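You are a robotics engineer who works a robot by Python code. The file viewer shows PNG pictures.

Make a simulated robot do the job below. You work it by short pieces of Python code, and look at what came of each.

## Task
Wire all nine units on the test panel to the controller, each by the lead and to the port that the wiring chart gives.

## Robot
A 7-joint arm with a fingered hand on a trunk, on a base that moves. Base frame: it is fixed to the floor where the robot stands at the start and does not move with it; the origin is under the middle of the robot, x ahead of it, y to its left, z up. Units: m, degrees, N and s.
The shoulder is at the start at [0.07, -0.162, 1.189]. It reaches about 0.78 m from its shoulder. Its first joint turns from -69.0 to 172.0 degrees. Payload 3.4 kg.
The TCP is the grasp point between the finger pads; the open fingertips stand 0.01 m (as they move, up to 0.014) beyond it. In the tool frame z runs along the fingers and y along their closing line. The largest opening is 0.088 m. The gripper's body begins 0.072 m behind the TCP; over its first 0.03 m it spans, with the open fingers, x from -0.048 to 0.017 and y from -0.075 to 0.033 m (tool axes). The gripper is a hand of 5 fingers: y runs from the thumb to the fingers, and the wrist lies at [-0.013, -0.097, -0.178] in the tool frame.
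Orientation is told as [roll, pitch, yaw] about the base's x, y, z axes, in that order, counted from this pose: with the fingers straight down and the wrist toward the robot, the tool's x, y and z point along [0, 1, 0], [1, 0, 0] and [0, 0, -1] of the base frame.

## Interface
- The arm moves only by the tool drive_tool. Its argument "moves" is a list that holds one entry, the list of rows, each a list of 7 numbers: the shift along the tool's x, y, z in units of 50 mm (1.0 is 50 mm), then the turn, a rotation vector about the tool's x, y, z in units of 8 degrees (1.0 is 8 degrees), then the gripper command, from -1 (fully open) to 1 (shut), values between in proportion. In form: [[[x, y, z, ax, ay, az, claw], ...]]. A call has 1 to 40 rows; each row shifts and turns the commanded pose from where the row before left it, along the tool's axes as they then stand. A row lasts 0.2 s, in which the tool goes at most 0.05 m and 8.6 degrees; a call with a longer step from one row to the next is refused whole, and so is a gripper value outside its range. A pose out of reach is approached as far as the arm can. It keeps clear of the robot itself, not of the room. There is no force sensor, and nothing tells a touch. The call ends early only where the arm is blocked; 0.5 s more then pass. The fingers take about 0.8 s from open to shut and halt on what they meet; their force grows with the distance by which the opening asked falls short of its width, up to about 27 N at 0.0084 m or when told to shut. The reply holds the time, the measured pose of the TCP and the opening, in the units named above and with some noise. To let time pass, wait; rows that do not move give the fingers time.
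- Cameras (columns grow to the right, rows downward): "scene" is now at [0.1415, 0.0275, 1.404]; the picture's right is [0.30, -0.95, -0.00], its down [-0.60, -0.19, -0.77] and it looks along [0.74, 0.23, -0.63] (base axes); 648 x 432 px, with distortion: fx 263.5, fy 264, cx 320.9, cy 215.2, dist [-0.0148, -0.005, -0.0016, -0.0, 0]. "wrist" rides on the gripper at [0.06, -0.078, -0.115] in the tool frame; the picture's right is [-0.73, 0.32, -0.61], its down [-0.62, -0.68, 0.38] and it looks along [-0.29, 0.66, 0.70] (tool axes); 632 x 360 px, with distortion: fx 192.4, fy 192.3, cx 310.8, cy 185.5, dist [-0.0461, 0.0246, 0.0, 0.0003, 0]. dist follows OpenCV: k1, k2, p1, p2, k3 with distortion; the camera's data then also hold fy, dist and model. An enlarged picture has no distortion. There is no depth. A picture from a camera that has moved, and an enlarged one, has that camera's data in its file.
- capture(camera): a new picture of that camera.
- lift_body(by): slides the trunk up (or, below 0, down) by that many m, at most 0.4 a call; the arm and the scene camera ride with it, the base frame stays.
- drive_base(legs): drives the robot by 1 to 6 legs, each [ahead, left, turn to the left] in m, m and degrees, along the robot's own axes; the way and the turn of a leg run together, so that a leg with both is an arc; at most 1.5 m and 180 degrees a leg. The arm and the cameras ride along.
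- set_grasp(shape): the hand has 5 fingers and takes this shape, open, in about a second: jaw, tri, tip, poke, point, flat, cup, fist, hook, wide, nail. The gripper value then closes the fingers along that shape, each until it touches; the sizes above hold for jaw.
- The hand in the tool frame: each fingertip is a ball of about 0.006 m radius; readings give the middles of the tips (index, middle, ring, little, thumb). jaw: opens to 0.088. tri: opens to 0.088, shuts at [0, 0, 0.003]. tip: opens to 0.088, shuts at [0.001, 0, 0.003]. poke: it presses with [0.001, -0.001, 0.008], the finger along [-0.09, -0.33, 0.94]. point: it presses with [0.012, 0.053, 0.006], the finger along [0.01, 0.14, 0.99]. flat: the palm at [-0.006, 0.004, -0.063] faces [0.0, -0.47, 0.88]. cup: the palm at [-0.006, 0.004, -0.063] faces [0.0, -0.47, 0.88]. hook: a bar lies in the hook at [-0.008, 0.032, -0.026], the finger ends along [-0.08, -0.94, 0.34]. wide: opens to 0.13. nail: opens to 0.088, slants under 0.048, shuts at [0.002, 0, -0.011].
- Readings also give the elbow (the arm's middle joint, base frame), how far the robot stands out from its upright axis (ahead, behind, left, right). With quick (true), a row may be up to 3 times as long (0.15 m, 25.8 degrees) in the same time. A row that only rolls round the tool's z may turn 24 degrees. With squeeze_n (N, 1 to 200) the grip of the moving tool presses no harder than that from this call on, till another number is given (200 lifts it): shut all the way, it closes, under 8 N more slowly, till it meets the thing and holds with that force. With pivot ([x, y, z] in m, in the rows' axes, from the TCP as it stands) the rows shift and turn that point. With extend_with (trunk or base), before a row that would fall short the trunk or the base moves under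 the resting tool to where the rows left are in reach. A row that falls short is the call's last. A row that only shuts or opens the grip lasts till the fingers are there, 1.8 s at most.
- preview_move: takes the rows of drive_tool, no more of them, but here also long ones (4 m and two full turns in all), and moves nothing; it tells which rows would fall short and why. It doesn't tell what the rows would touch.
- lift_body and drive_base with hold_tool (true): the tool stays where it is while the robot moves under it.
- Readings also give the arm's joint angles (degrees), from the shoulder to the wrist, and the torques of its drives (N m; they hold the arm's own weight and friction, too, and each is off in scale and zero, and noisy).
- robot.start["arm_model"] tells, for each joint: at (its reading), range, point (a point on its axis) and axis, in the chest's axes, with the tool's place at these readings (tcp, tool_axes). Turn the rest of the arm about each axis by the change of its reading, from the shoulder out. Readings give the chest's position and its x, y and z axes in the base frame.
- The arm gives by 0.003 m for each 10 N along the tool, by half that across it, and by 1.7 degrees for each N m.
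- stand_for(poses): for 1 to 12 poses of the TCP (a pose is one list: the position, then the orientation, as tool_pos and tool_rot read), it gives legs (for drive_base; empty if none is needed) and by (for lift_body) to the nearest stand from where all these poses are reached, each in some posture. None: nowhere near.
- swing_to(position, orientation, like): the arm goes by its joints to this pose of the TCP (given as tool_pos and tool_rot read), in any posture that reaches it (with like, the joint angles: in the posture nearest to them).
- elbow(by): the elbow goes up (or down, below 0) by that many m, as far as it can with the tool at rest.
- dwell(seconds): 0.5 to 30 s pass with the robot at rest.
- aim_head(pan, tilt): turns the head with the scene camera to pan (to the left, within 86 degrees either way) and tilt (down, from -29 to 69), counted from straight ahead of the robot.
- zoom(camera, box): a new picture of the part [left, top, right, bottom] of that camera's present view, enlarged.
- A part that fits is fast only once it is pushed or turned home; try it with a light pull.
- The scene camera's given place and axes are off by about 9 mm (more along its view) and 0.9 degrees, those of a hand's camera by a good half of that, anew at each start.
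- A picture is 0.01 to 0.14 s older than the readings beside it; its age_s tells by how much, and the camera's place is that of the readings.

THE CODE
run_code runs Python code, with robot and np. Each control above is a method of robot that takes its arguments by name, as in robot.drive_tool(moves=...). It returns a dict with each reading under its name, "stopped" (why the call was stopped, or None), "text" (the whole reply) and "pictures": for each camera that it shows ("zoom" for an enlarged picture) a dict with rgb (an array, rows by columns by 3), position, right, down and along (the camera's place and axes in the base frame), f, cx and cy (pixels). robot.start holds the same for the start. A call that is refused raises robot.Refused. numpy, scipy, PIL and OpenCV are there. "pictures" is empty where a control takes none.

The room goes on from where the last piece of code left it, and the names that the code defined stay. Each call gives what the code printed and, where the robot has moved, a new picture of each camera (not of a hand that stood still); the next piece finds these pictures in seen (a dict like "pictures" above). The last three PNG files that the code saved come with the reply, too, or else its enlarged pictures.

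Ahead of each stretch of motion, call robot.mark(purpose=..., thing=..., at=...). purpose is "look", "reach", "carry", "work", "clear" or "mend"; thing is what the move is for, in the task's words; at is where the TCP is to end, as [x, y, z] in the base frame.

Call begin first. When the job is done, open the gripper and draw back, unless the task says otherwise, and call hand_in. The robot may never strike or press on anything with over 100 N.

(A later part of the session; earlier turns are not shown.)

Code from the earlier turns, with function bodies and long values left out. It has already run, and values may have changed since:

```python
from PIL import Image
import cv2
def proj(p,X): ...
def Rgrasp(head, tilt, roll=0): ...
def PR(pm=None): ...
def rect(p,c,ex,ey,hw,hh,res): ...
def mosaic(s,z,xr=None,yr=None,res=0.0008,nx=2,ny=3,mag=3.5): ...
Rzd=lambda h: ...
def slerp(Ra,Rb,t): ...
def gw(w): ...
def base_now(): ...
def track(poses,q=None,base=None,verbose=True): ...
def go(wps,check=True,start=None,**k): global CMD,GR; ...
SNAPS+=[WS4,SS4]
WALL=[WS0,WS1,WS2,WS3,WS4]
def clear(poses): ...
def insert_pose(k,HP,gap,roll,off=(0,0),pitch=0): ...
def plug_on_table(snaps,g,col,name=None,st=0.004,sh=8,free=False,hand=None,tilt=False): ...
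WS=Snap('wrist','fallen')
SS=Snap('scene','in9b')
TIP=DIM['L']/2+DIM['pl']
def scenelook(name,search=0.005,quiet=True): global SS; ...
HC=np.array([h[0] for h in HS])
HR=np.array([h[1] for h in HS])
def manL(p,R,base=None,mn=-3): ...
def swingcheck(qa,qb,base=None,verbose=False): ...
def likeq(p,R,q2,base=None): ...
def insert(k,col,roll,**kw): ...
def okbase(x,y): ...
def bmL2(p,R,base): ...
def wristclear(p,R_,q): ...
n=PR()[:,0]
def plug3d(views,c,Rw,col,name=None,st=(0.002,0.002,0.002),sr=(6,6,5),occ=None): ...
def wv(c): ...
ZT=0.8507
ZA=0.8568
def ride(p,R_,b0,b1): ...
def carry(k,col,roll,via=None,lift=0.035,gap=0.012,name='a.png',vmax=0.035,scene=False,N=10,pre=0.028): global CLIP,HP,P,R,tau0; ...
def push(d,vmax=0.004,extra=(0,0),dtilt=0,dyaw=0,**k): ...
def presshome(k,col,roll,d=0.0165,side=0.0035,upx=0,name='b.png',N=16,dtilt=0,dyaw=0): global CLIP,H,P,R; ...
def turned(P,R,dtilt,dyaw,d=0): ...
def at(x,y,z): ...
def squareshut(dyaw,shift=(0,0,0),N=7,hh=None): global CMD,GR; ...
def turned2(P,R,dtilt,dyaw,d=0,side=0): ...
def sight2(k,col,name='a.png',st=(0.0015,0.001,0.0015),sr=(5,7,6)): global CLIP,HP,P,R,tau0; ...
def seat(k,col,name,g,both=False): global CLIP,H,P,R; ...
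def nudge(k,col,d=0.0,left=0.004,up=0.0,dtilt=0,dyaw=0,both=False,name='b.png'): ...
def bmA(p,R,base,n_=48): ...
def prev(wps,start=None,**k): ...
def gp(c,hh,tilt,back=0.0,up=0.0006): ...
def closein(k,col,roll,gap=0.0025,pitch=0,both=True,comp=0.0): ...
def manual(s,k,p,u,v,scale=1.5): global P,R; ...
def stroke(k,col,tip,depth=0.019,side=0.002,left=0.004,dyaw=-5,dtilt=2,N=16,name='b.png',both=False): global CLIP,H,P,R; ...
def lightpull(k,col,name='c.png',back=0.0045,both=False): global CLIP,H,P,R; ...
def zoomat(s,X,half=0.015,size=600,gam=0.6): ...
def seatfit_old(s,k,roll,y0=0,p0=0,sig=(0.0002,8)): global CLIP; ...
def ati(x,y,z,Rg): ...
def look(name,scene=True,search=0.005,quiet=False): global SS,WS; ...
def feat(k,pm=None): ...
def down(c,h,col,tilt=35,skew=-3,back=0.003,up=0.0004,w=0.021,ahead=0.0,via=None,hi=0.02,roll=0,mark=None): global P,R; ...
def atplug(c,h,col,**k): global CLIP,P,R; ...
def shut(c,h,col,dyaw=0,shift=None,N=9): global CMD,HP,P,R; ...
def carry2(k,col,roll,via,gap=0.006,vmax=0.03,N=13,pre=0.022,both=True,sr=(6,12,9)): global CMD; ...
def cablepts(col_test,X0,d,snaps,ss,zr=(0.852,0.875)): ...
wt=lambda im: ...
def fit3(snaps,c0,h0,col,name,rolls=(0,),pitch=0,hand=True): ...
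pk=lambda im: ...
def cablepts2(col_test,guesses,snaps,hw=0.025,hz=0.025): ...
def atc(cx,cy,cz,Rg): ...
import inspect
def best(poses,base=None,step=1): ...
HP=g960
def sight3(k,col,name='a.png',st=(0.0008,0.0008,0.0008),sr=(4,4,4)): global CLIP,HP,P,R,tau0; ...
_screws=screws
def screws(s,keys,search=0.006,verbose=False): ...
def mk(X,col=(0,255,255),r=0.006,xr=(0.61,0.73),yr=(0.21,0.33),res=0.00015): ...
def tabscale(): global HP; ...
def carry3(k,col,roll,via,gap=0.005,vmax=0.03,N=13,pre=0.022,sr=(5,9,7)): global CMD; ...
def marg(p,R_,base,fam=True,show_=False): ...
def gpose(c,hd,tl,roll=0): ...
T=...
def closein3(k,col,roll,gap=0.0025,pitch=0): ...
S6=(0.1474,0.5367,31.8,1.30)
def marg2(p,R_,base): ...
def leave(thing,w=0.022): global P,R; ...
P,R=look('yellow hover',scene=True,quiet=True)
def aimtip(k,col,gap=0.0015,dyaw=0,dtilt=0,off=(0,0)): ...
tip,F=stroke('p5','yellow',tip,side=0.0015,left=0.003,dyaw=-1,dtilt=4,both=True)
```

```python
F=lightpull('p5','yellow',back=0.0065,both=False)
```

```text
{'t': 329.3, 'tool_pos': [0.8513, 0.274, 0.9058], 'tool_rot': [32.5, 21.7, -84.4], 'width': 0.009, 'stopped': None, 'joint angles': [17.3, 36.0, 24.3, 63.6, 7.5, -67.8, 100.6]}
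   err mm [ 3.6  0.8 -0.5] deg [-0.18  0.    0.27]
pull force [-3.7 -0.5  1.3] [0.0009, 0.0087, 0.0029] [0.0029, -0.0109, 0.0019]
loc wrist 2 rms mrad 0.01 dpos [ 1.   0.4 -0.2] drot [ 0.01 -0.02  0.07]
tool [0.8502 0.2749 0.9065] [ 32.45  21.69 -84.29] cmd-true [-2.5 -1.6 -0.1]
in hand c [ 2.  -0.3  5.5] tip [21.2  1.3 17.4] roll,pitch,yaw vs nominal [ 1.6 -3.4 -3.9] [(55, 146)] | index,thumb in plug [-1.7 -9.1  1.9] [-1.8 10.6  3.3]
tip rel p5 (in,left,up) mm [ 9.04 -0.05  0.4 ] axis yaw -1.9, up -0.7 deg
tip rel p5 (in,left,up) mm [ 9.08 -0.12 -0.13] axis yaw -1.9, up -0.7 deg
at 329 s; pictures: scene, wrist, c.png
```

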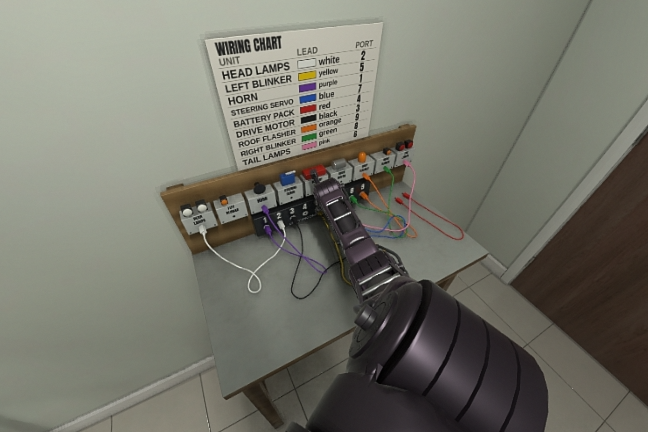

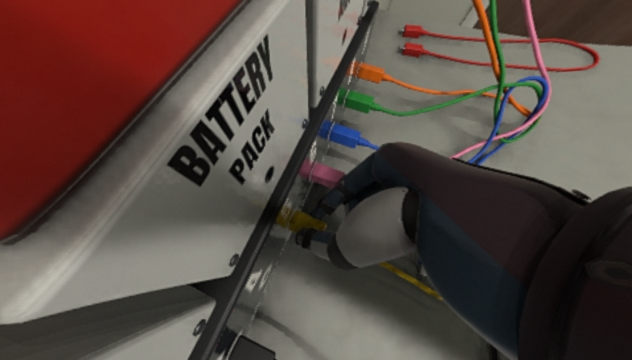

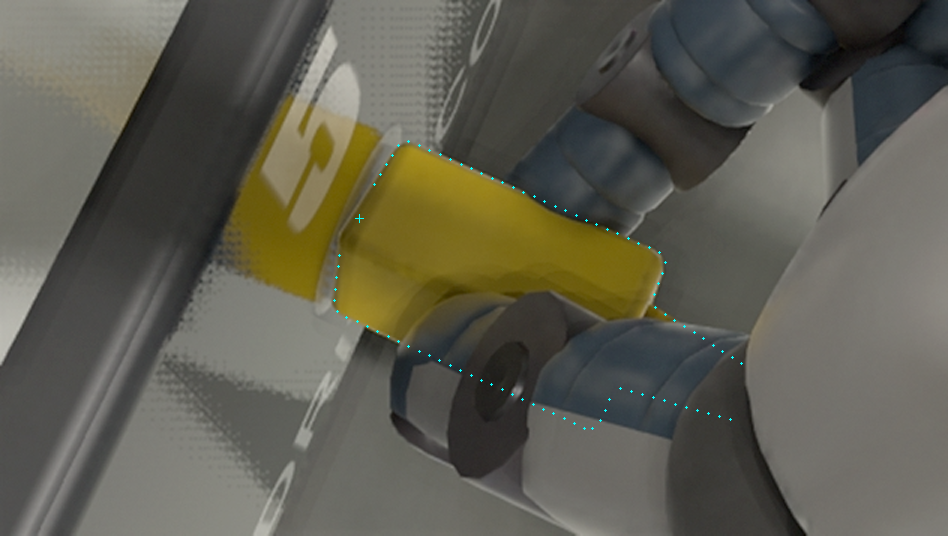

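```python
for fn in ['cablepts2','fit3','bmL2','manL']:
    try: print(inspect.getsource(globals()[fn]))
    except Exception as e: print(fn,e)
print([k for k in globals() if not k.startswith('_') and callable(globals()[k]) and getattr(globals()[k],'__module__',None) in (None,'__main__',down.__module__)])
scenelook('p5 pulled')
Image.fromarray(zoomat(SS,np.array([0.77,0.0,0.9]),0.16,900)).save('a.png')
Image.fromarray(zoomat(WS,np.array([0.78,0.02,0.9]),0.14,900)).save('b.png')
```

```text
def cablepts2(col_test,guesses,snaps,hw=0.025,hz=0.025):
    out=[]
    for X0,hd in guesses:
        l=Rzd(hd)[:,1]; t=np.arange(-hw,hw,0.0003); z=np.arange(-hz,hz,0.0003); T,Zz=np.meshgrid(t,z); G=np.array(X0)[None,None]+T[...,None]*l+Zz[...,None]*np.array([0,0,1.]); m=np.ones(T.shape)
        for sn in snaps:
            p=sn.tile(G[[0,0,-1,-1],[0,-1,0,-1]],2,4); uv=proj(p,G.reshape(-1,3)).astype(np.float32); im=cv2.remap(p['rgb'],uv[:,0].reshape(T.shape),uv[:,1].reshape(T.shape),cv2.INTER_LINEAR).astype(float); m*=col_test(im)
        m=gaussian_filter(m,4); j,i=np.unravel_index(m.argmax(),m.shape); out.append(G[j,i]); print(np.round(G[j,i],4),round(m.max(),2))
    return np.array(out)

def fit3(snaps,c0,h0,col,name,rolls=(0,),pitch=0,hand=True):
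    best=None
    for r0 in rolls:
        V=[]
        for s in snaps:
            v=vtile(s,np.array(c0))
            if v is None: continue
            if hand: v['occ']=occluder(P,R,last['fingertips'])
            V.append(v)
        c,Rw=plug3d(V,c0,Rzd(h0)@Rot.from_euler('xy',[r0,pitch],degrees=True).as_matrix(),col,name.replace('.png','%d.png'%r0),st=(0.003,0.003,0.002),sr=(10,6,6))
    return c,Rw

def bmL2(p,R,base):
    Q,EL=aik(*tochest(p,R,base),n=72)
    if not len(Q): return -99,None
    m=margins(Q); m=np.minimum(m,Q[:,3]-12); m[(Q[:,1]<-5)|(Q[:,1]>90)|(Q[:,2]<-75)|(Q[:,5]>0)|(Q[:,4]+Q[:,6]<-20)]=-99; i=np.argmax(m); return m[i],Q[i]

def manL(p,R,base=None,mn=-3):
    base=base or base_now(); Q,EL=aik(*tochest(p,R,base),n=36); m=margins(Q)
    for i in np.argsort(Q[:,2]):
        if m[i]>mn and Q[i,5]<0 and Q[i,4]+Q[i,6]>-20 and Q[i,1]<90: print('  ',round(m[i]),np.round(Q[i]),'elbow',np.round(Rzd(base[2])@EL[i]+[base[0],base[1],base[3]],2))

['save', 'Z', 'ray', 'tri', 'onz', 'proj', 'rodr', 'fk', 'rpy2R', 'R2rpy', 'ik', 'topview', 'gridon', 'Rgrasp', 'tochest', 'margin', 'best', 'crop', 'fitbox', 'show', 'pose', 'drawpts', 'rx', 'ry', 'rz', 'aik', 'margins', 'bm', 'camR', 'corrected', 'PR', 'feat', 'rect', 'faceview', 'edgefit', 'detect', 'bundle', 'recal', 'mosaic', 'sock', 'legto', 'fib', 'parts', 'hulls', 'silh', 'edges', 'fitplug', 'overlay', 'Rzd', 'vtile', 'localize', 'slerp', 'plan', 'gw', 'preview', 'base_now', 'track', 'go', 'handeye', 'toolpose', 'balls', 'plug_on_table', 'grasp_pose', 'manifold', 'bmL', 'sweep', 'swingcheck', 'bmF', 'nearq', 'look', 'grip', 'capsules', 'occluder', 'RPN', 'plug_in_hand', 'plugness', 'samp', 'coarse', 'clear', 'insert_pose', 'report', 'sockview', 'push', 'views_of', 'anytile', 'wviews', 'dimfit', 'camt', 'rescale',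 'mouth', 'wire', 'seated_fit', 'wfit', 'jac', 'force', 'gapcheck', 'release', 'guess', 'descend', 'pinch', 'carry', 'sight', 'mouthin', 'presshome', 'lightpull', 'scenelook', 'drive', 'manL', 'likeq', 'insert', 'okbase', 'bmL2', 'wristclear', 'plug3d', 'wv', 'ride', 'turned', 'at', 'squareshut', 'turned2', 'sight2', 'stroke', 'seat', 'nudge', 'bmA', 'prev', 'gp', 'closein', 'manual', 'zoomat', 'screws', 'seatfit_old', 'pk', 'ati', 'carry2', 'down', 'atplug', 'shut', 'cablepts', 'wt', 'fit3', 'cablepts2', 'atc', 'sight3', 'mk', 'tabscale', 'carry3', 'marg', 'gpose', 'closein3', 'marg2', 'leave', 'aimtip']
at 329 s; pictures: a.png, b.png
```

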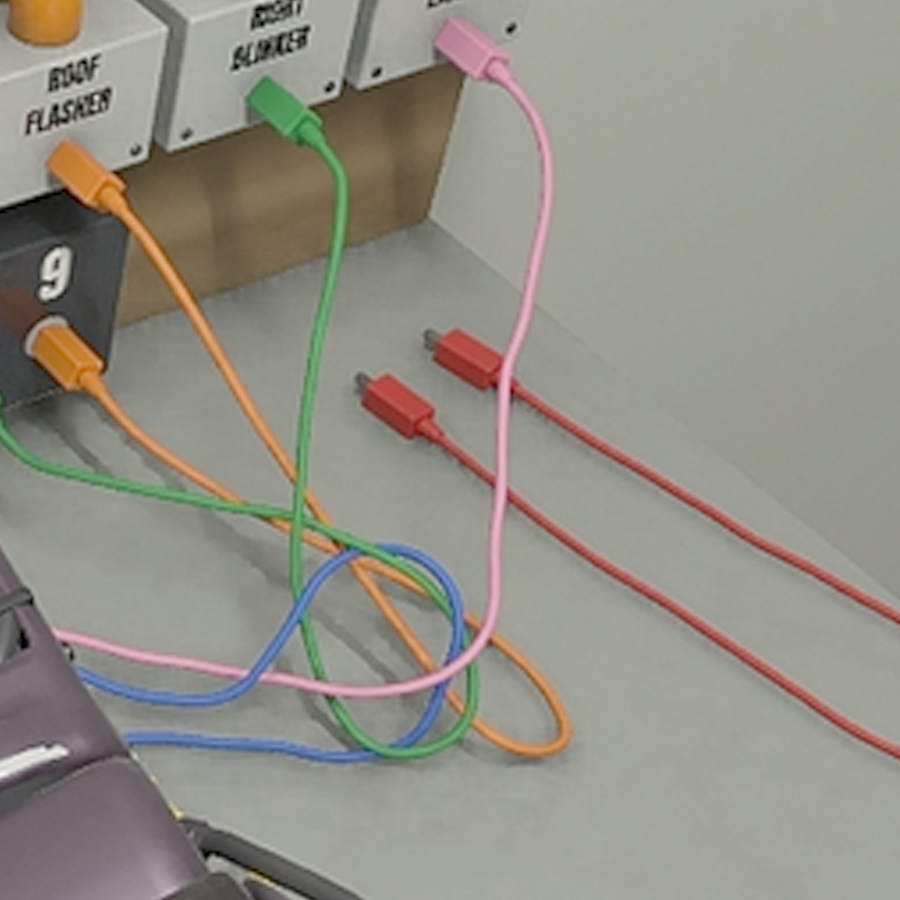

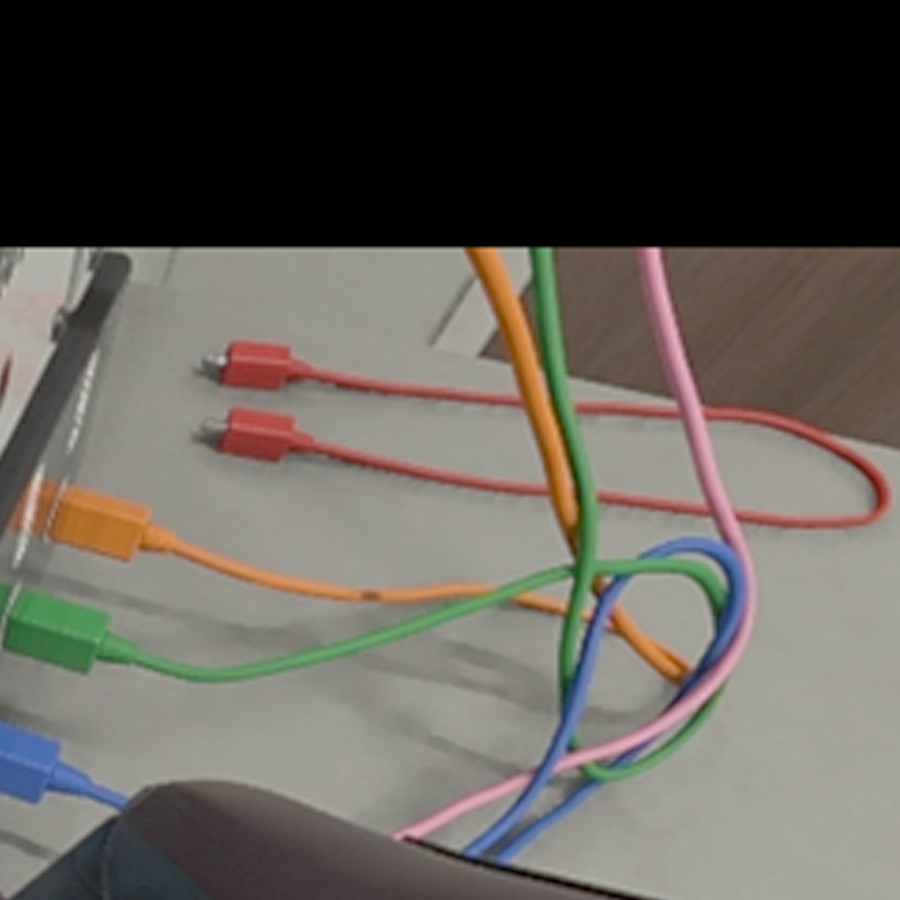

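```python
names=[(s.cam,s.name) for s in SNAPS[-30:]]; 
def bynames(lst):
    out=[]
    for cam,nm in lst:
        pool=[s for s in (WALL if cam=='wrist' else SNAPS) if s.cam==cam and s.name==nm]
        if pool: out.append(pool[-1])
    return out
VS=bynames([('wrist','black hover'),('wrist','yellow hover'),('wrist','resume'),('wrist','yellow home p5'),('scene','white shut'),('scene','p5 pulled'),('wrist','black down')])
print([(s.cam,s.name) for s in VS])
def colmask(im,col):
    hsv=cv2.cvtColor(np.ascontiguousarray(im),cv2.COLOR_RGB2HSV).astype(float); Hh=hsv[...,0]*2; S=hsv[...,1]/255; V=hsv[...,2]/255
    h0,dh,s0={'pink':(330,25,0.22),'green':(135,30,0.35),'orange':(25,13,0.6),'blue':(222,18,0.45),'red':(358,10,0.55),'yellow':(50,10,0.55),'purple':(275,20,0.4)}[col]
    return ((np.abs((Hh-h0+180)%360-180)<dh)&(S>s0)&(V>0.18)).astype(np.float32)
def carve(col,views,xr,yr,zr,res=0.003,need=3):
    G=np.stack(np.meshgrid(np.arange(*xr,res),np.arange(*yr,res),np.arange(*zr,res),indexing='ij'),-1).reshape(-1,3); cnt=np.zeros(len(G))
    for s in views:
        p=s.pic(); m=cv2.dilate(colmask(p['rgb'],col),np.ones((2,2))); uv=proj(p,G); ok=(uv[:,0]>0)&(uv[:,0]<m.shape[1]-1)&(uv[:,1]>0)&(uv[:,1]<m.shape[0]-1)&((G-p['position'])@p['along']>0.02)
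        v=np.zeros(len(G)); v[ok]=m[np.round(uv[ok,1]).astype(int),np.round(uv[ok,0]).astype(int)]; cnt+=v
    return G[cnt>=need]
CB={col:carve(col,VS,(0.64,0.90),(-0.12,0.26),(0.85,1.01),need=4) for col in ('pink','green','orange','blue')}
def plotc(CB,extra=None,name='a.png'):
    im=np.full((700,1500,3),40,np.uint8); cols={'pink':(255,130,190),'green':(40,220,80),'orange':(255,140,20),'blue':(70,120,255),'red':(255,30,30),'yellow':(255,230,0),'hand':(200,200,200),'purple':(170,60,230)}
    for y in np.arange(-0.2,0.31,0.05): cv2.line(im,(int((0.3-y)*1500),0),(int((0.3-y)*1500),700),(70,70,70)); cv2.putText(im,'%.2f'%y,(int((0.3-y)*1500),690),0,0.4,(0,255,255)); cv2.line(im,(750+int((0.3-y)*1500),0),(750+int((0.3-y)*1500),700),(70,70,70))
    for x in np.arange(0.5,0.93,0.05): cv2.line(im,(0,int((0.92-x)*1500)),(750,int((0.92-x)*1500)),(70,70,70)); cv2.putText(im,'%.2f'%x,(0,int((0.92-x)*1500)),0,0.4,(0,255,255))
    for z in np.arange(0.85,1.2,0.05): cv2.line(im,(750,int((1.25-z)*1500)),(1500,int((1.25-z)*1500)),(70,70,70)); cv2.putText(im,'%.2f'%z,(750,int((1.25-z)*1500)),0,0.4,(0,255,255))
    for col,X in CB.items():
        for x in X: cv2.circle(im,(int((0.3-x[1])*1500),int((0.92-x[0])*1500)),1,cols[col],-1); cv2.circle(im,(750+int((0.3-x[1])*1500),int((1.25-x[2])*1500)),1,cols[col],-1)
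    for x,r in (extra or []): cv2.circle(im,(int((0.3-x[1])*1500),int((0.92-x[0])*1500)),int(r*1500),cols['hand'],1); cv2.circle(im,(750+int((0.3-x[1])*1500),int((1.25-x[2])*1500)),int(r*1500),cols['hand'],1)
    Image.fromarray(im).save(name)
plotc(CB); print({k:len(v) for k,v in CB.items()})
cr1,hr1=plug_on_table([WS,SS],(0.836,-0.035,10),'red','b.png'); cr2,hr2=plug_on_table([WS,SS],(0.847,-0.078,10),'red','c.png')
```

```text
[('wrist', 'black hover'), ('wrist', 'yellow hover'), ('wrist', 'resume'), ('wrist', 'yellow home p5'), ('scene', 'white shut'), ('scene', 'p5 pulled'), ('wrist', 'black down')]
{'pink': 3415, 'green': 3098, 'orange': 3046, 'blue': 1981}
plug [ 0.8342 -0.0344  0.8568] [ 0.   0.  10.5] [(120, 193), (86, 162)]
plug [ 0.8462 -0.0771  0.8568] [ 0.   0.  15.7] [(129, 193), (92, 170)]
at 329 s; pictures: a.png, b.png, c.png
```

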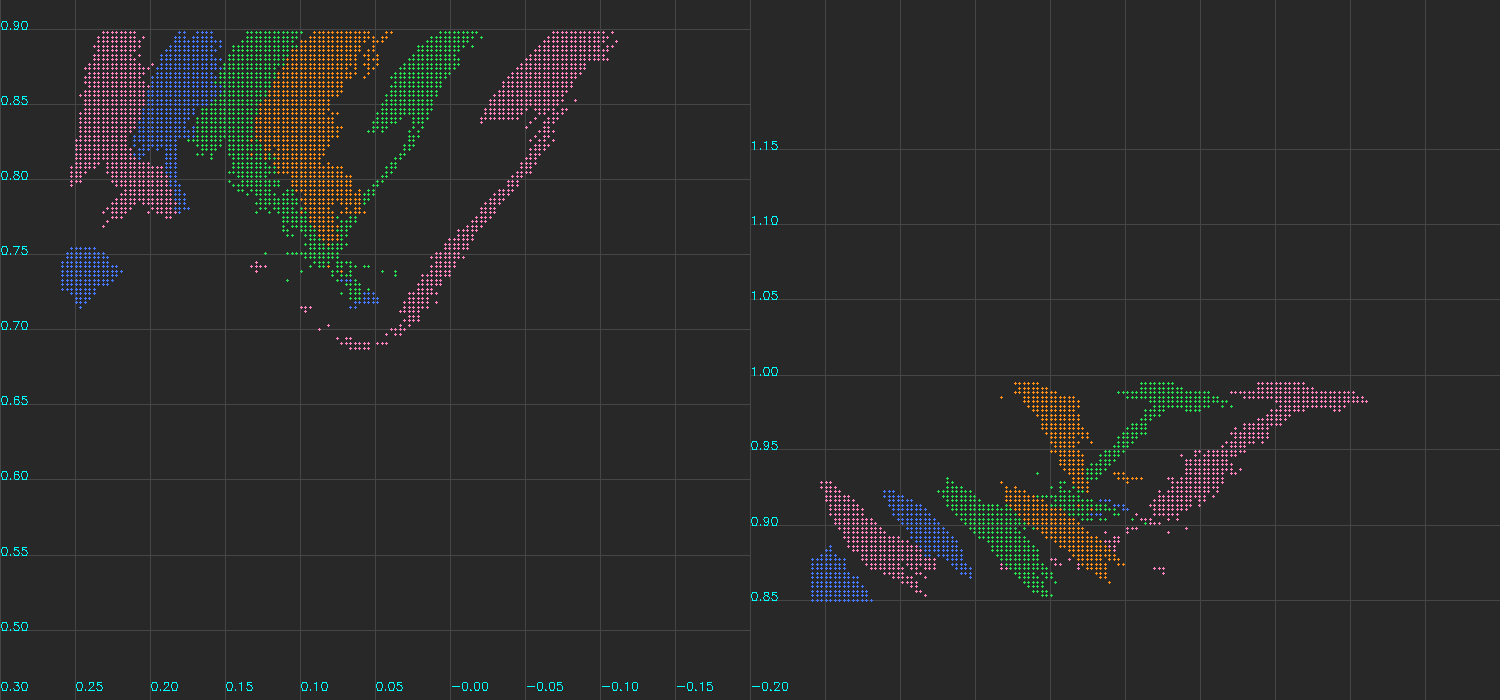

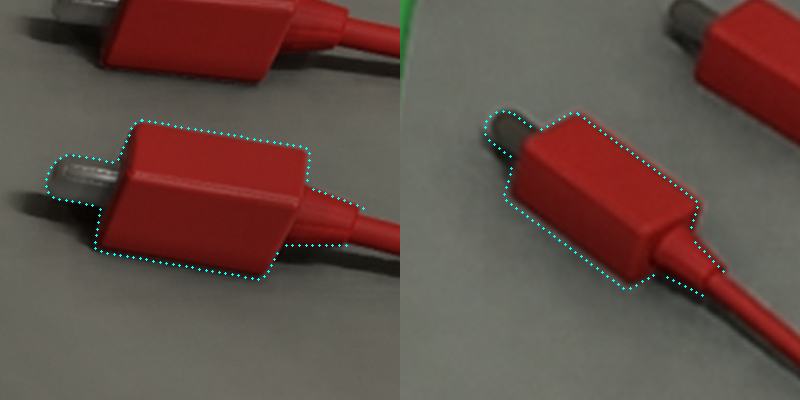

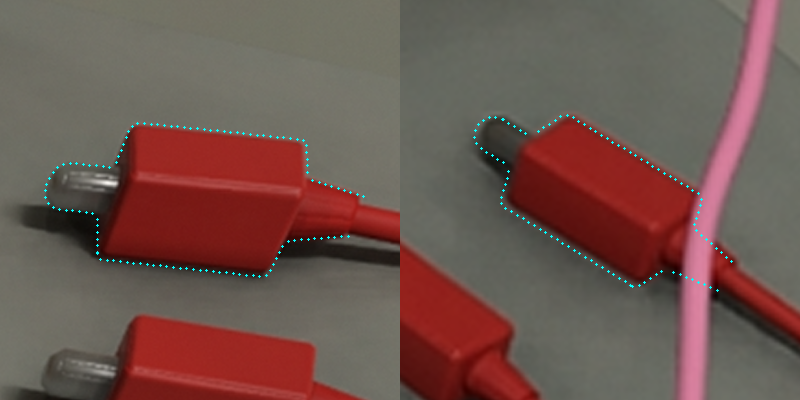

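```python
PINK=np.array([[0.888,-0.068,0.9855],[0.85,-0.068,0.985],[0.825,-0.06,0.975],[0.80,-0.043,0.958],[0.775,-0.02,0.942],[0.75,0.0,0.927],[0.72,0.02,0.91],[0.69,0.05,0.90],[0.70,0.09,0.89]])
GREEN=np.array([[0.883,0.018,0.9855],[0.845,0.018,0.985],[0.82,0.028,0.968],[0.795,0.05,0.947],[0.77,0.07,0.928],[0.74,0.085,0.90]])
ORANGE=np.array([[0.878,0.104,0.9855],[0.84,0.102,0.985],[0.80,0.088,0.96],[0.77,0.078,0.93]])
def dense(L,k=8): return np.vstack([np.linspace(a,b,k,endpoint=False) for a,b in zip(L[:-1],L[1:])]+[L[-1:]])
CAPS=[((0,-0.018,0.003),(-0.002,-0.03,-0.04),0.009),((-0.002,-0.03,-0.04),(0.0,-0.055,-0.085),0.017),((0,0.018,0.003),(0.008,0.027,-0.06),0.009),((0.008,0.022,-0.065),(-0.038,0.022,-0.07),0.012),((-0.006,0,-0.04),(-0.038,0.02,-0.03),0.012),
      ((0.0,0.015,-0.075),(0.0,-0.055,-0.115),0.022),((-0.03,0.015,-0.075),(-0.028,-0.055,-0.115),0.022),((-0.013,-0.06,-0.12),(-0.013,-0.097,-0.178),0.04),((0.066,-0.092,-0.13),(0.066,-0.092,-0.131),0.023),((0.066,-0.092,-0.13),(0.02,-0.09,-0.15),0.008)]
def handdist(p,R_,X):
    Y=(X-p)@R_; out=[]
    for a,b,r in CAPS:
        a=np.array(a);b=np.array(b); t=np.clip((Y-a)@(b-a)/((b-a)@(b-a)),0,1); out.append((np.linalg.norm(Y-a-t[:,None]*(b-a),axis=1)-r).min())
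    out=np.array(out)-0.002; return round(out.min()*1e3),int(out.argmin())
PK,GN=dense(PINK),dense(GREEN)
for nm,cc,hh in (('red2',cr2,hr2),('red1',cr1,hr1)):
  for tl in (28,35):
    print(nm,tl,[(sk,handdist(*gpose(cc,hh+sk,tl),PK),handdist(*gpose(cc,hh+sk,tl),GN)[0]) for sk in (0,10,15,20,25,30,40)])
T['red']=gpose(cr2,hr2+20,33)
ks=['red','p4','u4','u5','u6','bl2','u2']; print(ks)
for bs in [(0.23,0.44,25),(0.2,0.40,32),(0.18,0.38,35),(0.15,0.35,35),(0.2,0.42,40),(0.18,0.36,45),(0.14,0.32,40),(0.23,0.46,35)]:
    print(bs,[marg(*T[k],(*bs,1.30))[0] for k in ks])
```

```text
red2 28 [(0, (-16, 7), 9), (10, (-4, 7), 21), (15, (2, 7), 27), (20, (8, 7), 34), (25, (14, 7), 40), (30, (20, 7), 47), (40, (30, 7), 61)]
red2 35 [(0, (-9, 7), 21), (10, (6, 7), 34), (15, (13, 7), 41), (20, (19, 7), 48), (25, (26, 7), 55), (30, (31, 1), 62), (40, (37, 8), 77)]
red1 28 [(0, (-19, 5), 15), (10, (-22, 5), 24), (15, (-19, 5), 25), (20, (-15, 5), 28), (25, (-16, 1), 31), (30, (-13, 1), 35), (40, (-3, 1), 44)]
red1 35 [(0, (-23, 5), 23), (10, (-15, 7), 28), (15, (-13, 1), 32), (20, (-13, 1), 36), (25, (-8, 1), 41), (30, (-3, 1), 46), (40, (8, 1), 56)]
['red', 'p4', 'u4', 'u5', 'u6', 'bl2', 'u2']
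(0.23, 0.44, 25) [-99, 11, 10, 21, 26, 42, 25]
(0.2, 0.4, 32) [-99, 14, 14, 24, 26, 42, 23]
(0.18, 0.38, 35) [-99, 16, 17, 25, 27, 43, 22]
(0.15, 0.35, 35) [-99, 18, 17, 25, 30, 52, 14]
(0.2, 0.42, 40) [-99, 22, 23, 26, 30, 38, 23]
(0.18, 0.36, 45) [-99, 22, 23, 27, 27, 38, 23]
(0.14, 0.32, 40) [-99, 20, 20, 27, 29, 50, 12]
(0.23, 0.46, 35) [-99, 20, 22, 27, 32, 37, 25]
at 329 s; pictures: none, as the robot has not moved
```

```python
T['red']=gpose(cr2,hr2+14,35); T['redpre']=gpose(cr2+[-0.08,-0.05,0],hr2+25,35); T['redpre']=(T['redpre'][0]+[0,0,0.03],T['redpre'][1])
T['bk1']=gpose((0.69,0.205),-70,28); T['r1']=gpose((0.63,0.06),-65,30)
ks=['red','redpre','p4','u4','u5','u6','bl2','u2','bk1','r1']; print(ks)
res=[]
for x in (0.17,0.2,0.23):
  for y in (0.30,0.34,0.38,0.42):
    for hd in (25,35,45):
      for z in (1.24,1.30):
        m0=marg(*T['red'],(x,y,hd,z))[0]
        if m0<10: continue
        res.append(((x,y,hd,z),[m0]+[marg2(*T[k],(x,y,hd,z)) for k in ks[1:]]))
res.sort(key=lambda r:-min(r[1][:8]))
for r in res[:12]: print(r)
```

```text
['red', 'redpre', 'p4', 'u4', 'u5', 'u6', 'bl2', 'u2', 'bk1', 'r1']
((0.2, 0.38, 45, 1.24), [40, 35, 21, 24, 29, 30, 31, 22, 24, 30])
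((0.17, 0.3, 45, 1.3), [39, 44, 19, 19, 27, 28, 40, 22, 10, 27])
((0.2, 0.34, 45, 1.24), [42, 32, 19, 23, 29, 29, 30, 23, 21, 28])
((0.2, 0.34, 45, 1.3), [37, 39, 19, 20, 27, 31, 38, 27, 17, 27])
((0.23, 0.38, 45, 1.24), [51, 30, 19, 26, 27, 29, 28, 23, 22, 29])
((0.23, 0.38, 45, 1.3), [29, 26, 19, 22, 33, 35, 35, 28, 23, 28])
((0.17, 0.3, 45, 1.24), [44, 40, 18, 19, 27, 30, 33, 19, 13, 26])
((0.17, 0.34, 45, 1.24), [45, 39, 21, 23, 30, 30, 33, 18, 17, 30])
((0.2, 0.42, 35, 1.24), [23, 21, 18, 19, 28, 29, 34, 19, 22, 30])
((0.17, 0.38, 45, 1.24), [19, 25, 24, 26, 30, 30, 33, 16, 22, 30])
((0.2, 0.3, 45, 1.3), [52, 39, 16, 16, 24, 28, 38, 28, 13, 24])
((0.23, 0.34, 45, 1.24), [41, 31, 16, 27, 28, 28, 24, 23, 19, 26])
at 329 s; pictures: none, as the robot has not moved
```

```python
S7=(0.215,0.37,45,1.30); print([marg2(*T[k],S7) for k in ks])
Ph,Rh=np.array([0.63,0.04,0.99]),Rgrasp(30,34,0)
for t in (0,0.33,0.66,1): print(marg2(Ph,Rh,tuple((1-t)*np.array(S6)+t*np.array(S7))),end=' ')
P1=P-0.03*R[:,2]-0.015*n+[0,0,0.004]
wp=[(P1,R,gw(0.022)),(np.array([0.74,0.235,0.985]),Rgrasp(12,33,14),gw(0.022)),(Ph,Rh,gw(0.022))]
poses=prev(wp,vmax=0.045,wmax=8); clear(poses); o=track(poses,verbose=False); print([round(x[0]) if x else None for x in o])
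leave('yellow plug in port 5')
robot.mark(purpose='reach',thing='red lead',at=list(map(float,T['red'][0])))
go(wp,start=(P,R),vmax=0.045,wmax=8)
P,R=look('to red',scene=True,quiet=True)
Image.fromarray(mosaic(SS,ZA,(0.48,0.88),(-0.05,0.55),res=0.0006)).save('a.png')
```

```text
[27, 29, 20, 22, 33, 34, 36, 29, 23, 28]
39 35 26 18 10 every row is in reach

clear of panel 28.9 mm (part 5, row 0), of table 56.5 mm
[9, 2, -2, -1, 7, 18, 22, 25, 27, 27]
{'t': 330.6, 'tool_pos': [0.8484, 0.2738, 0.9064], 'tool_rot': [32.3, 21.7, -84.5], 'width': 0.0214, 'stopped': None, 'joint angles': [17.3, 36.0, 24.3, 63.5, 7.5, -67.9, 100.5]}
{'t': 333.2, 'tool_pos': [0.6284, 0.0386, 0.9892], 'tool_rot': [34.4, 0.3, -60.3], 'width': 0.0218, 'stopped': None, 'joint angles': [-50.3, 33.9, 67.7, 89.8, 52.8, -43.6, 55.5]}
   err mm [-1.6 -1.4 -0.8] deg [ 0.46 -0.2  -0.3 ]
tool [0.6269 0.04   0.9902] [ 34.42   0.17 -60.25] cmd-true [ 3.1 -0.  -0.2]
at 333 s; pictures: scene, wrist, a.png
```

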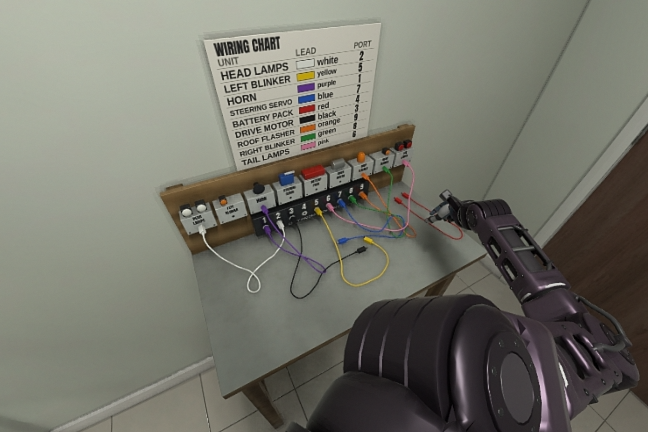

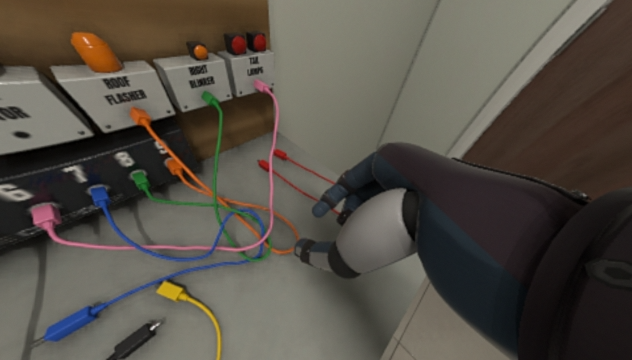

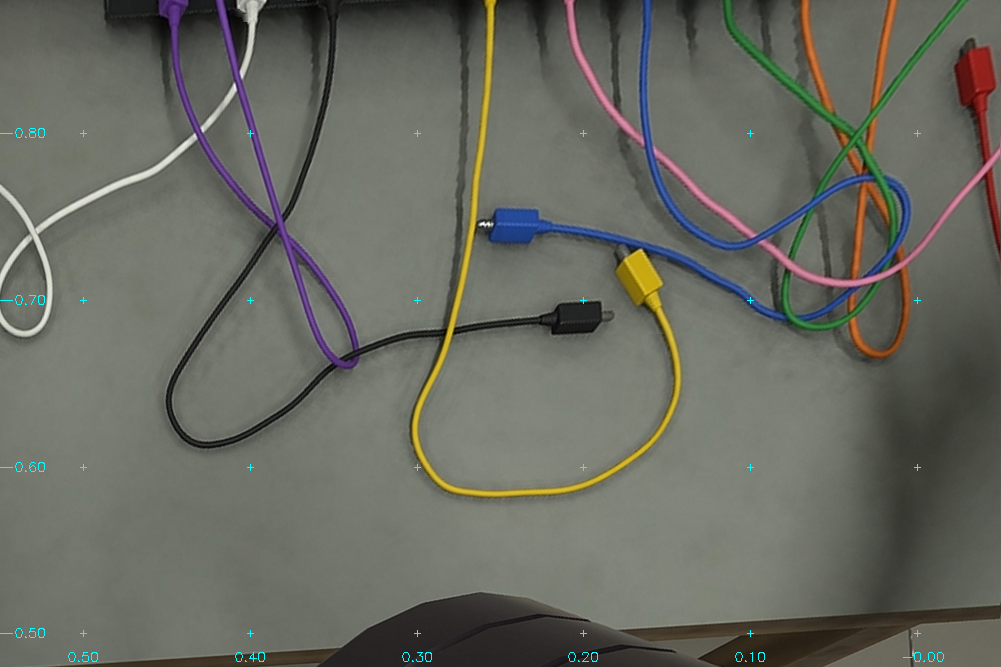

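```python
c,h=plug_on_table([WS,SS],(0.714,0.166,25),'yellow','a.png',free=True,tilt=True,sh=12)
def topmark(s,c,h,half=0.05,res=0.00014,back=0.003,w=0.0165,skew=0,z=ZT+0.002,name='b.png'):
    xr=(c[0]-half,c[0]+half); yr=(c[1]-half,c[1]+half)
    im=np.ascontiguousarray(mosaic(s,z,xr,yr,res=res,nx=1,ny=1,mag=6))
    for o in ([0,w,0],[0,-w,0]):
        X=c+Rzd(h)@np.array([-back,0,0])+Rzd(h+skew)@np.array(o); cv2.circle(im,(int((yr[1]-X[1])/res),int((xr[1]-X[0])/res)),int(0.006/res),(0,255,255),1)
    return im
Image.fromarray(np.hstack([topmark(SS,c,h),topmark(WS,c,h)])).save('b.png')
print(marg(*gpose(c,h-3,33),base_now()))
```

```text
plug [0.7134 0.1673 0.8571] [ 2.6  0.4 31.4] [(130, 168), (171, 176)]
(42, array([-24,  32,  37,  82,  14, -39,  83]))
at 333 s; pictures: a.png, b.png
```

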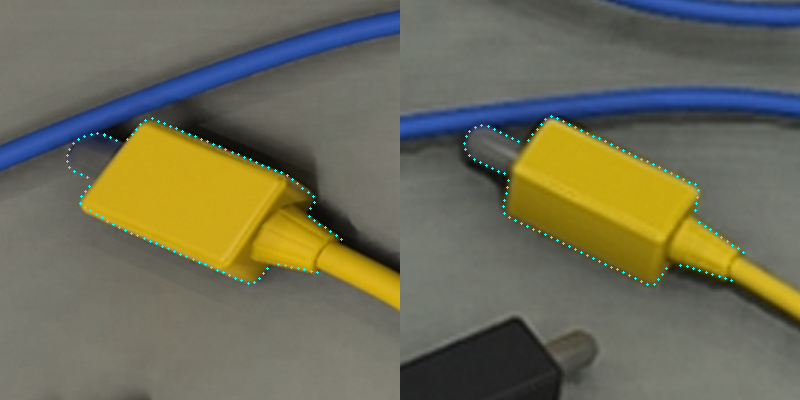

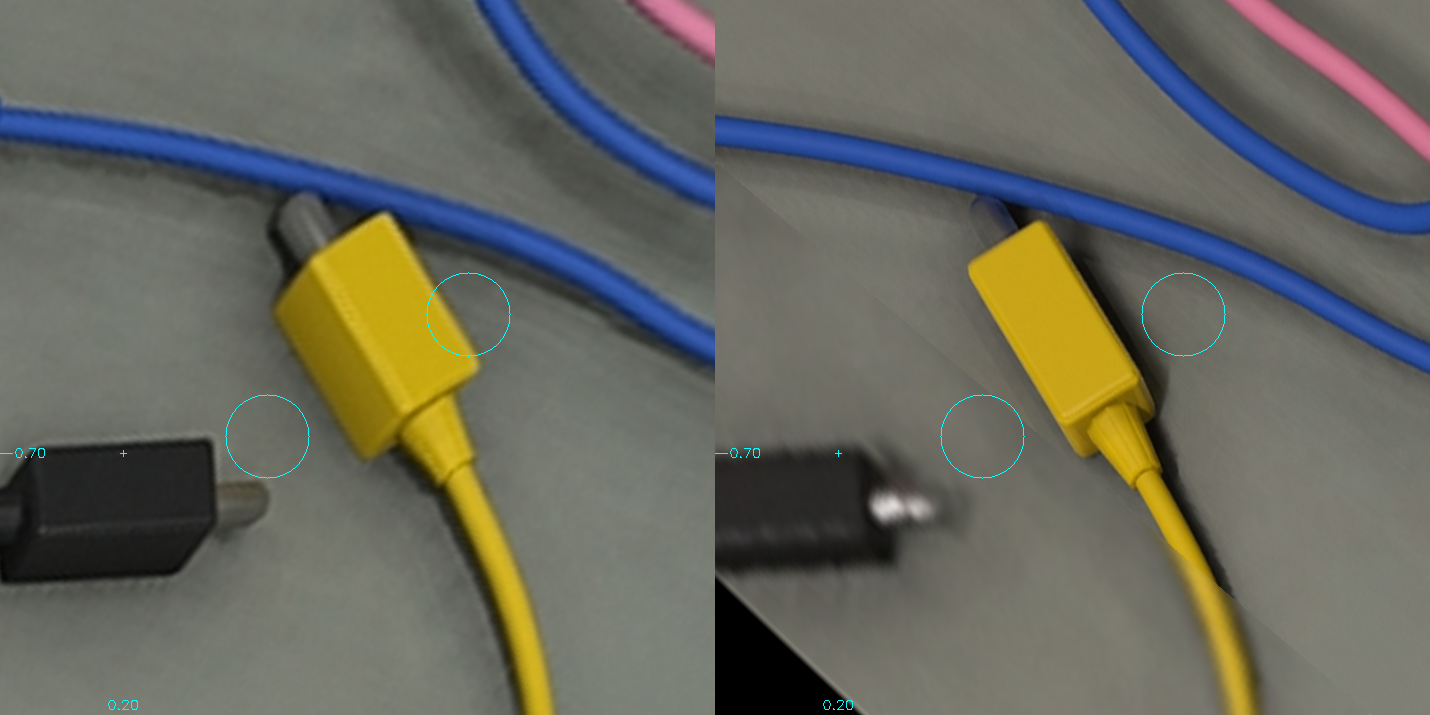

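```python
c,h,f=down(c,h,'yellow',tilt=33,skew=-4,back=0.0025,up=0.0004,hi=0.025,via=[(np.array([0.675,0.125,0.93]),Rgrasp(28,33),gw(0.021))],mark='yellow lead (free plug)')
```

```text
clear of panel 158.6 mm (part 0, row 5), of table 3.8 mm
{'t': 335.6, 'tool_pos': [0.7115, 0.1644, 0.8602], 'tool_rot': [33.0, -0.2, -62.4], 'width': 0.0217, 'stopped': None, 'joint angles': [-19.6, 27.5, 43.3, 81.9, 14.3, -40.9, 72.6]}
   err mm [ 1.9 -0.7  0.1] deg [-0.18 -0.09  0.24]
wrist: no features
tool [0.7103 0.1634 0.8608] [ 32.9   -0.31 -62.29] cmd-true [-0.6  1.7 -0.8]
plug [0.713  0.1661 0.8568] [ 0.   0.  31.1] [(113, 178)]
index,thumb [[ -3.1 -17.9   2.4]
 [ -1.4  15.6   3.5]] skew -3.4
at 336 s; pictures: scene, wrist, a.png, b.png
```

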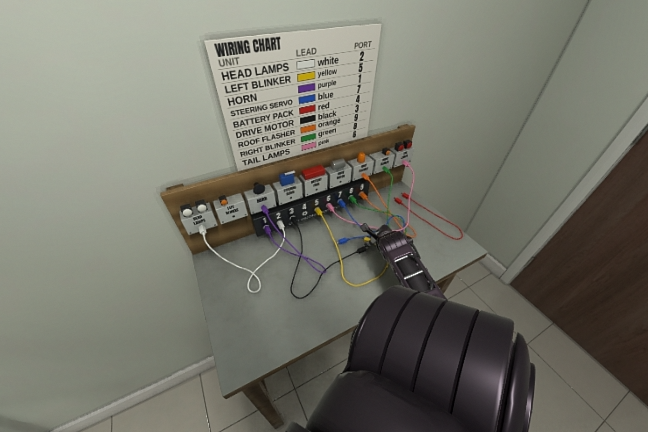

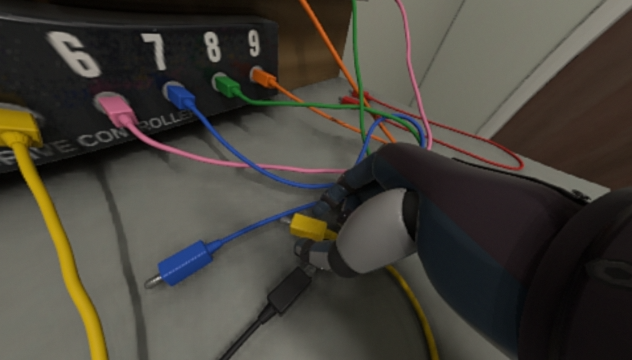

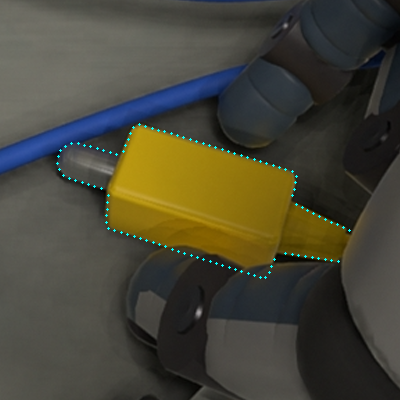

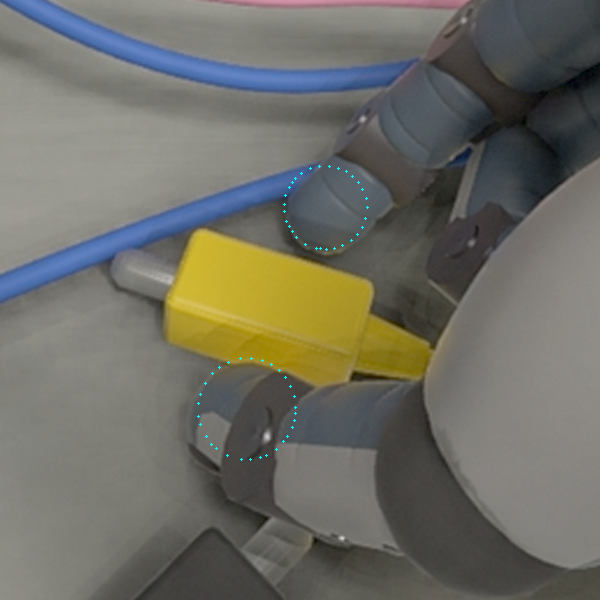

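```python
shut(c,h,'yellow',shift=(0,0.0008,-0.0012)); tabscale()
via=[(P+[-0.012,0.0,0.028],Rgrasp(28,33,0),1),(np.array([0.685,0.27,0.975]),Rgrasp(34,33,18),1),(np.array([0.72,0.45,1.025]),Rgrasp(30,33,48),1)]
Pi,Ri=insert_pose('u2',HP,0.005,55)
poses=prev(via+[(Pi-0.022*n+[0,0,0.003],slerp(via[-1][1],Ri,0.9),1),(Pi,Ri,1),(Pi+0.018*n,Ri,1)],vmax=0.03,wmax=7.5); clear(poses); o=track(poses,verbose=False); print([round(x[0]) if x else None for x in o])
PURP=dense(np.array([[0.857,0.448,0.9855],[0.82,0.446,0.983],[0.785,0.438,0.96],[0.75,0.42,0.925],[0.70,0.39,0.885],[0.66,0.35,0.865]]))
print([handdist(p,R_,PURP) for p,R_ in poses])
```

```text
{'t': 336.5, 'tool_pos': [0.7113, 0.1631, 0.8606], 'tool_rot': [33.1, -0.3, -62.4], 'width': 0.0048, 'stopped': None, 'joint angles': [-19.6, 27.6, 43.3, 81.6, 14.4, -40.7, 72.5]}
[0.0016, 0.0105, 0.0037] [0.0004, -0.0142, 0.0029]
wrist: no features
tool [0.7105 0.1634 0.8607] [ 32.96  -0.31 -62.25] cmd-true [-1.3  2.4 -1.9]
in hand c [ 1.7 -2.   5.2] tip [20.2 -2.6 18.2] roll,pitch,yaw vs nominal [-3.1 -0.   1.6] [(92, 179)] | index,thumb in plug [ -1.3 -12.5   0.5] [-2.  12.2  1.8]
plug at [0.7134 0.1672 0.8573]
scale 1.003519849525991 [ 1.5 -1.8  5.6]
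19 every row is in reach

clear of panel 18.7 mm (part 0, row 18), of table 19.4 mm
[37, 31, 24, 18, 13, 13, 14, 15, 17, 19, 21, 26, 28, 22, 17, 13, 11, 12, 14]
[(157, 1), (162, 0), (150, 0), (138, 0), (127, 0), (121, 0), (119, 0), (116, 0), (104, 2), (93, 2), (81, 2), (71, 2), (64, 2), (58, 2), (51, 2), (43, 2), (31, 2), (20, 2), (16, 2)]
at 336 s; pictures: scene, wrist, a.png
```

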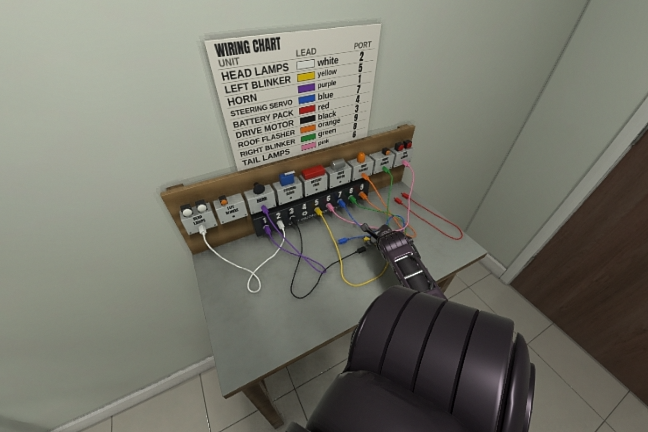

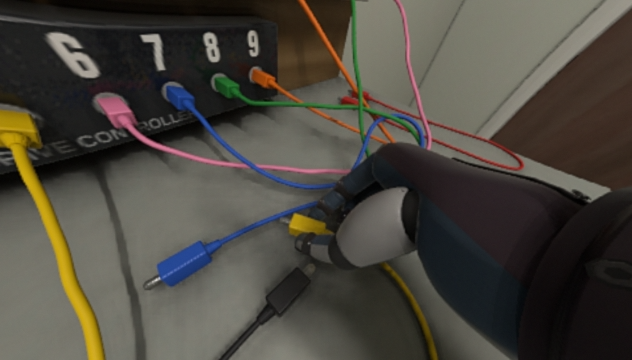

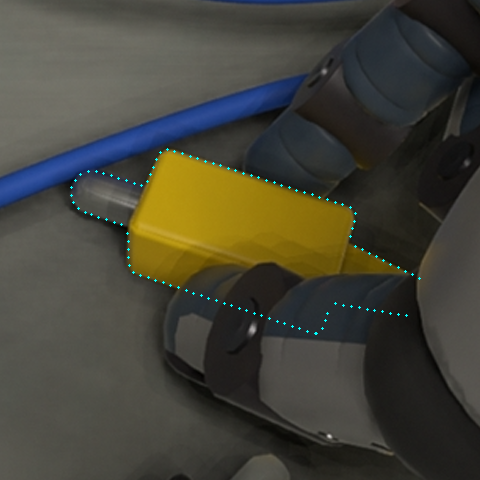

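```python
tip=carry3('u2','yellow',55,via)
```

```text
clear of panel 36.7 mm (part 0, row 18), of table 17.2 mm
{'t': 340.8, 'tool_pos': [0.8221, 0.5312, 0.9858], 'tool_rot': [32.2, 55.3, -89.7], 'width': 0.0071, 'stopped': None, 'joint angles': [25.5, 48.3, -19.1, 88.5, 43.8, -72.5, 157.5]}
   err mm [ 2.6  3.  -0.5] deg [ 0.33  0.32 -0.23]
[0.0011, 0.0091, 0.0031] [0.002, -0.0121, 0.0018]
wrist: no features
tool [0.8195 0.5315 0.9859] [ 32.29  55.32 -89.81] cmd-true [ 0.  -3.3  0.4]
in hand c [ 2.7 -2.8  2.6] tip [21.5 -2.5 15.2] roll,pitch,yaw vs nominal [-4.2 -1.  -0.6] [(81, 179), (27, 121)] | index,thumb in plug [ -0.9 -11.7  -2.2] [-1.1  9.3  0.9]
tip rel u2 (in,left,up) mm [-5.51  0.22  1.72] axis yaw -2.4, up -1.5 deg
at 341 s; pictures: scene, wrist, a.png
```

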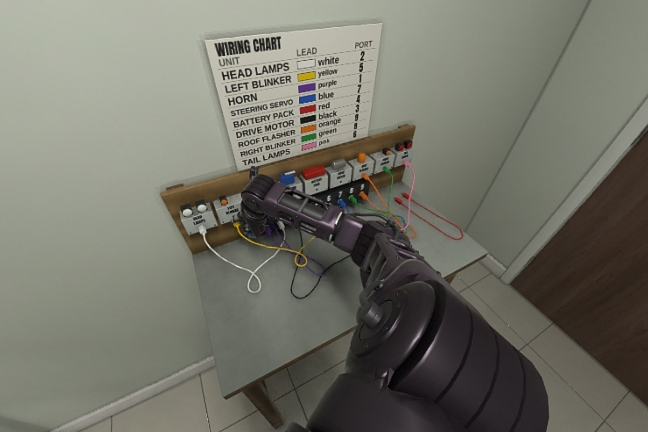

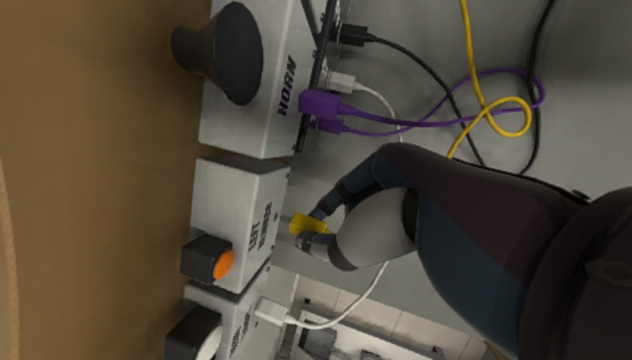

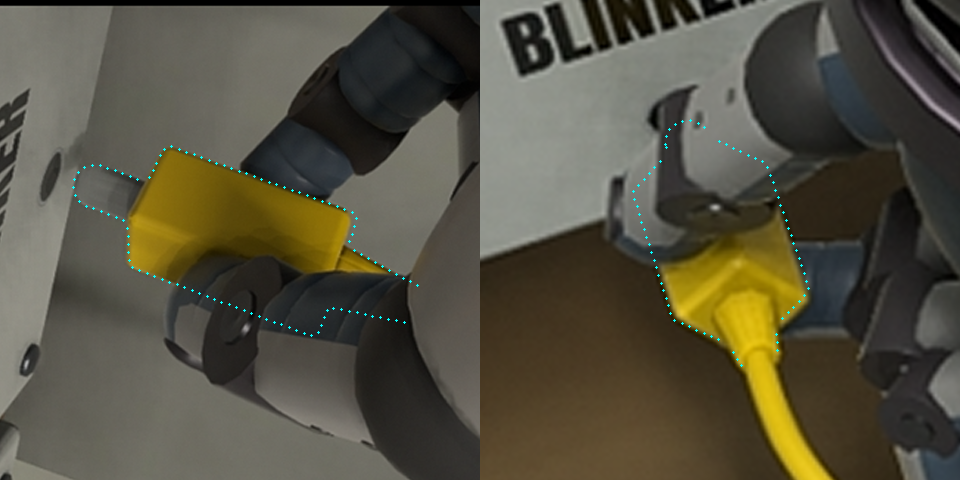

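```python
print(SS.obs.keys(),WS.obs.keys())
_screws(WS,['l1','r1','l2','r2','l3','r3'],search=0.003,verbose=True); print(WS.obs.keys())
_screws(SS,['l1','r1','l2','r2','l7','r7','l8','r8','l9','r9'],search=0.003,verbose=True); print(SS.obs.keys())
def faceim(s,k,hw=0.045,hh=0.025,res=0.0001):
    Rn=PR(); X=feat(k); p=s.tile(X+np.array([[0,a*hw,b*hh] for a in (-1,1) for b in (-1,1)]),2,5); im=np.ascontiguousarray(rect(p,X,-Rn[:,1],-Rn[:,2],hw,hh,res))
    for kk in (k,'l'+k[1],'r'+k[1]):
        d=(feat(kk)-X)@Rn; cv2.drawMarker(im,(int((hw-d[1])/res),int((hh-d[2])/res)),(0,255,255),cv2.MARKER_CROSS,12,1)
    return im
Image.fromarray(np.vstack([faceim(WS,'u2'),faceim(SS,'u2')])).save('a.png')
```

```text
dict_keys(['u5', 'u6']) dict_keys([])
l1 0.31 [-0.  -3.4 -1.4]
r1 0.52 [ 0.   3.4 -3. ]
l2 0.51 [ 0.   3.4 -3.1]
r2 0.65 [ 0.   2.1 -3.4]
l3 0.74 [-0.   1.6 -3.4]
r3 0.48 [ 0.  -0.4 -3.4]
dict_keys([])
l1 0.95 [ 0.   0.3 -0.3]
r1 0.95 [ 0.   0.2 -0.4]
l2 0.95 [ 0.   0.3 -0.5]
r2 0.47 [0.  0.6 3.4]
l7 0.92 [ 0.   0.2 -0.5]
r7 0.94 [ 0.   0.  -0.4]
l8 0.93 [-0.   0.1 -0.3]
r8 0.95 [ 0.  -0.1 -0.4]
l9 0.94 [ 0.   0.  -0.5]
r9 0.93 [ 0.  -0.1 -0.5]
dict_keys(['u5', 'u6', 'l1', 'r1', 'l2', 'l7', 'r7', 'l8', 'r8', 'l9', 'r9'])
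at 341 s; pictures: a.png
```

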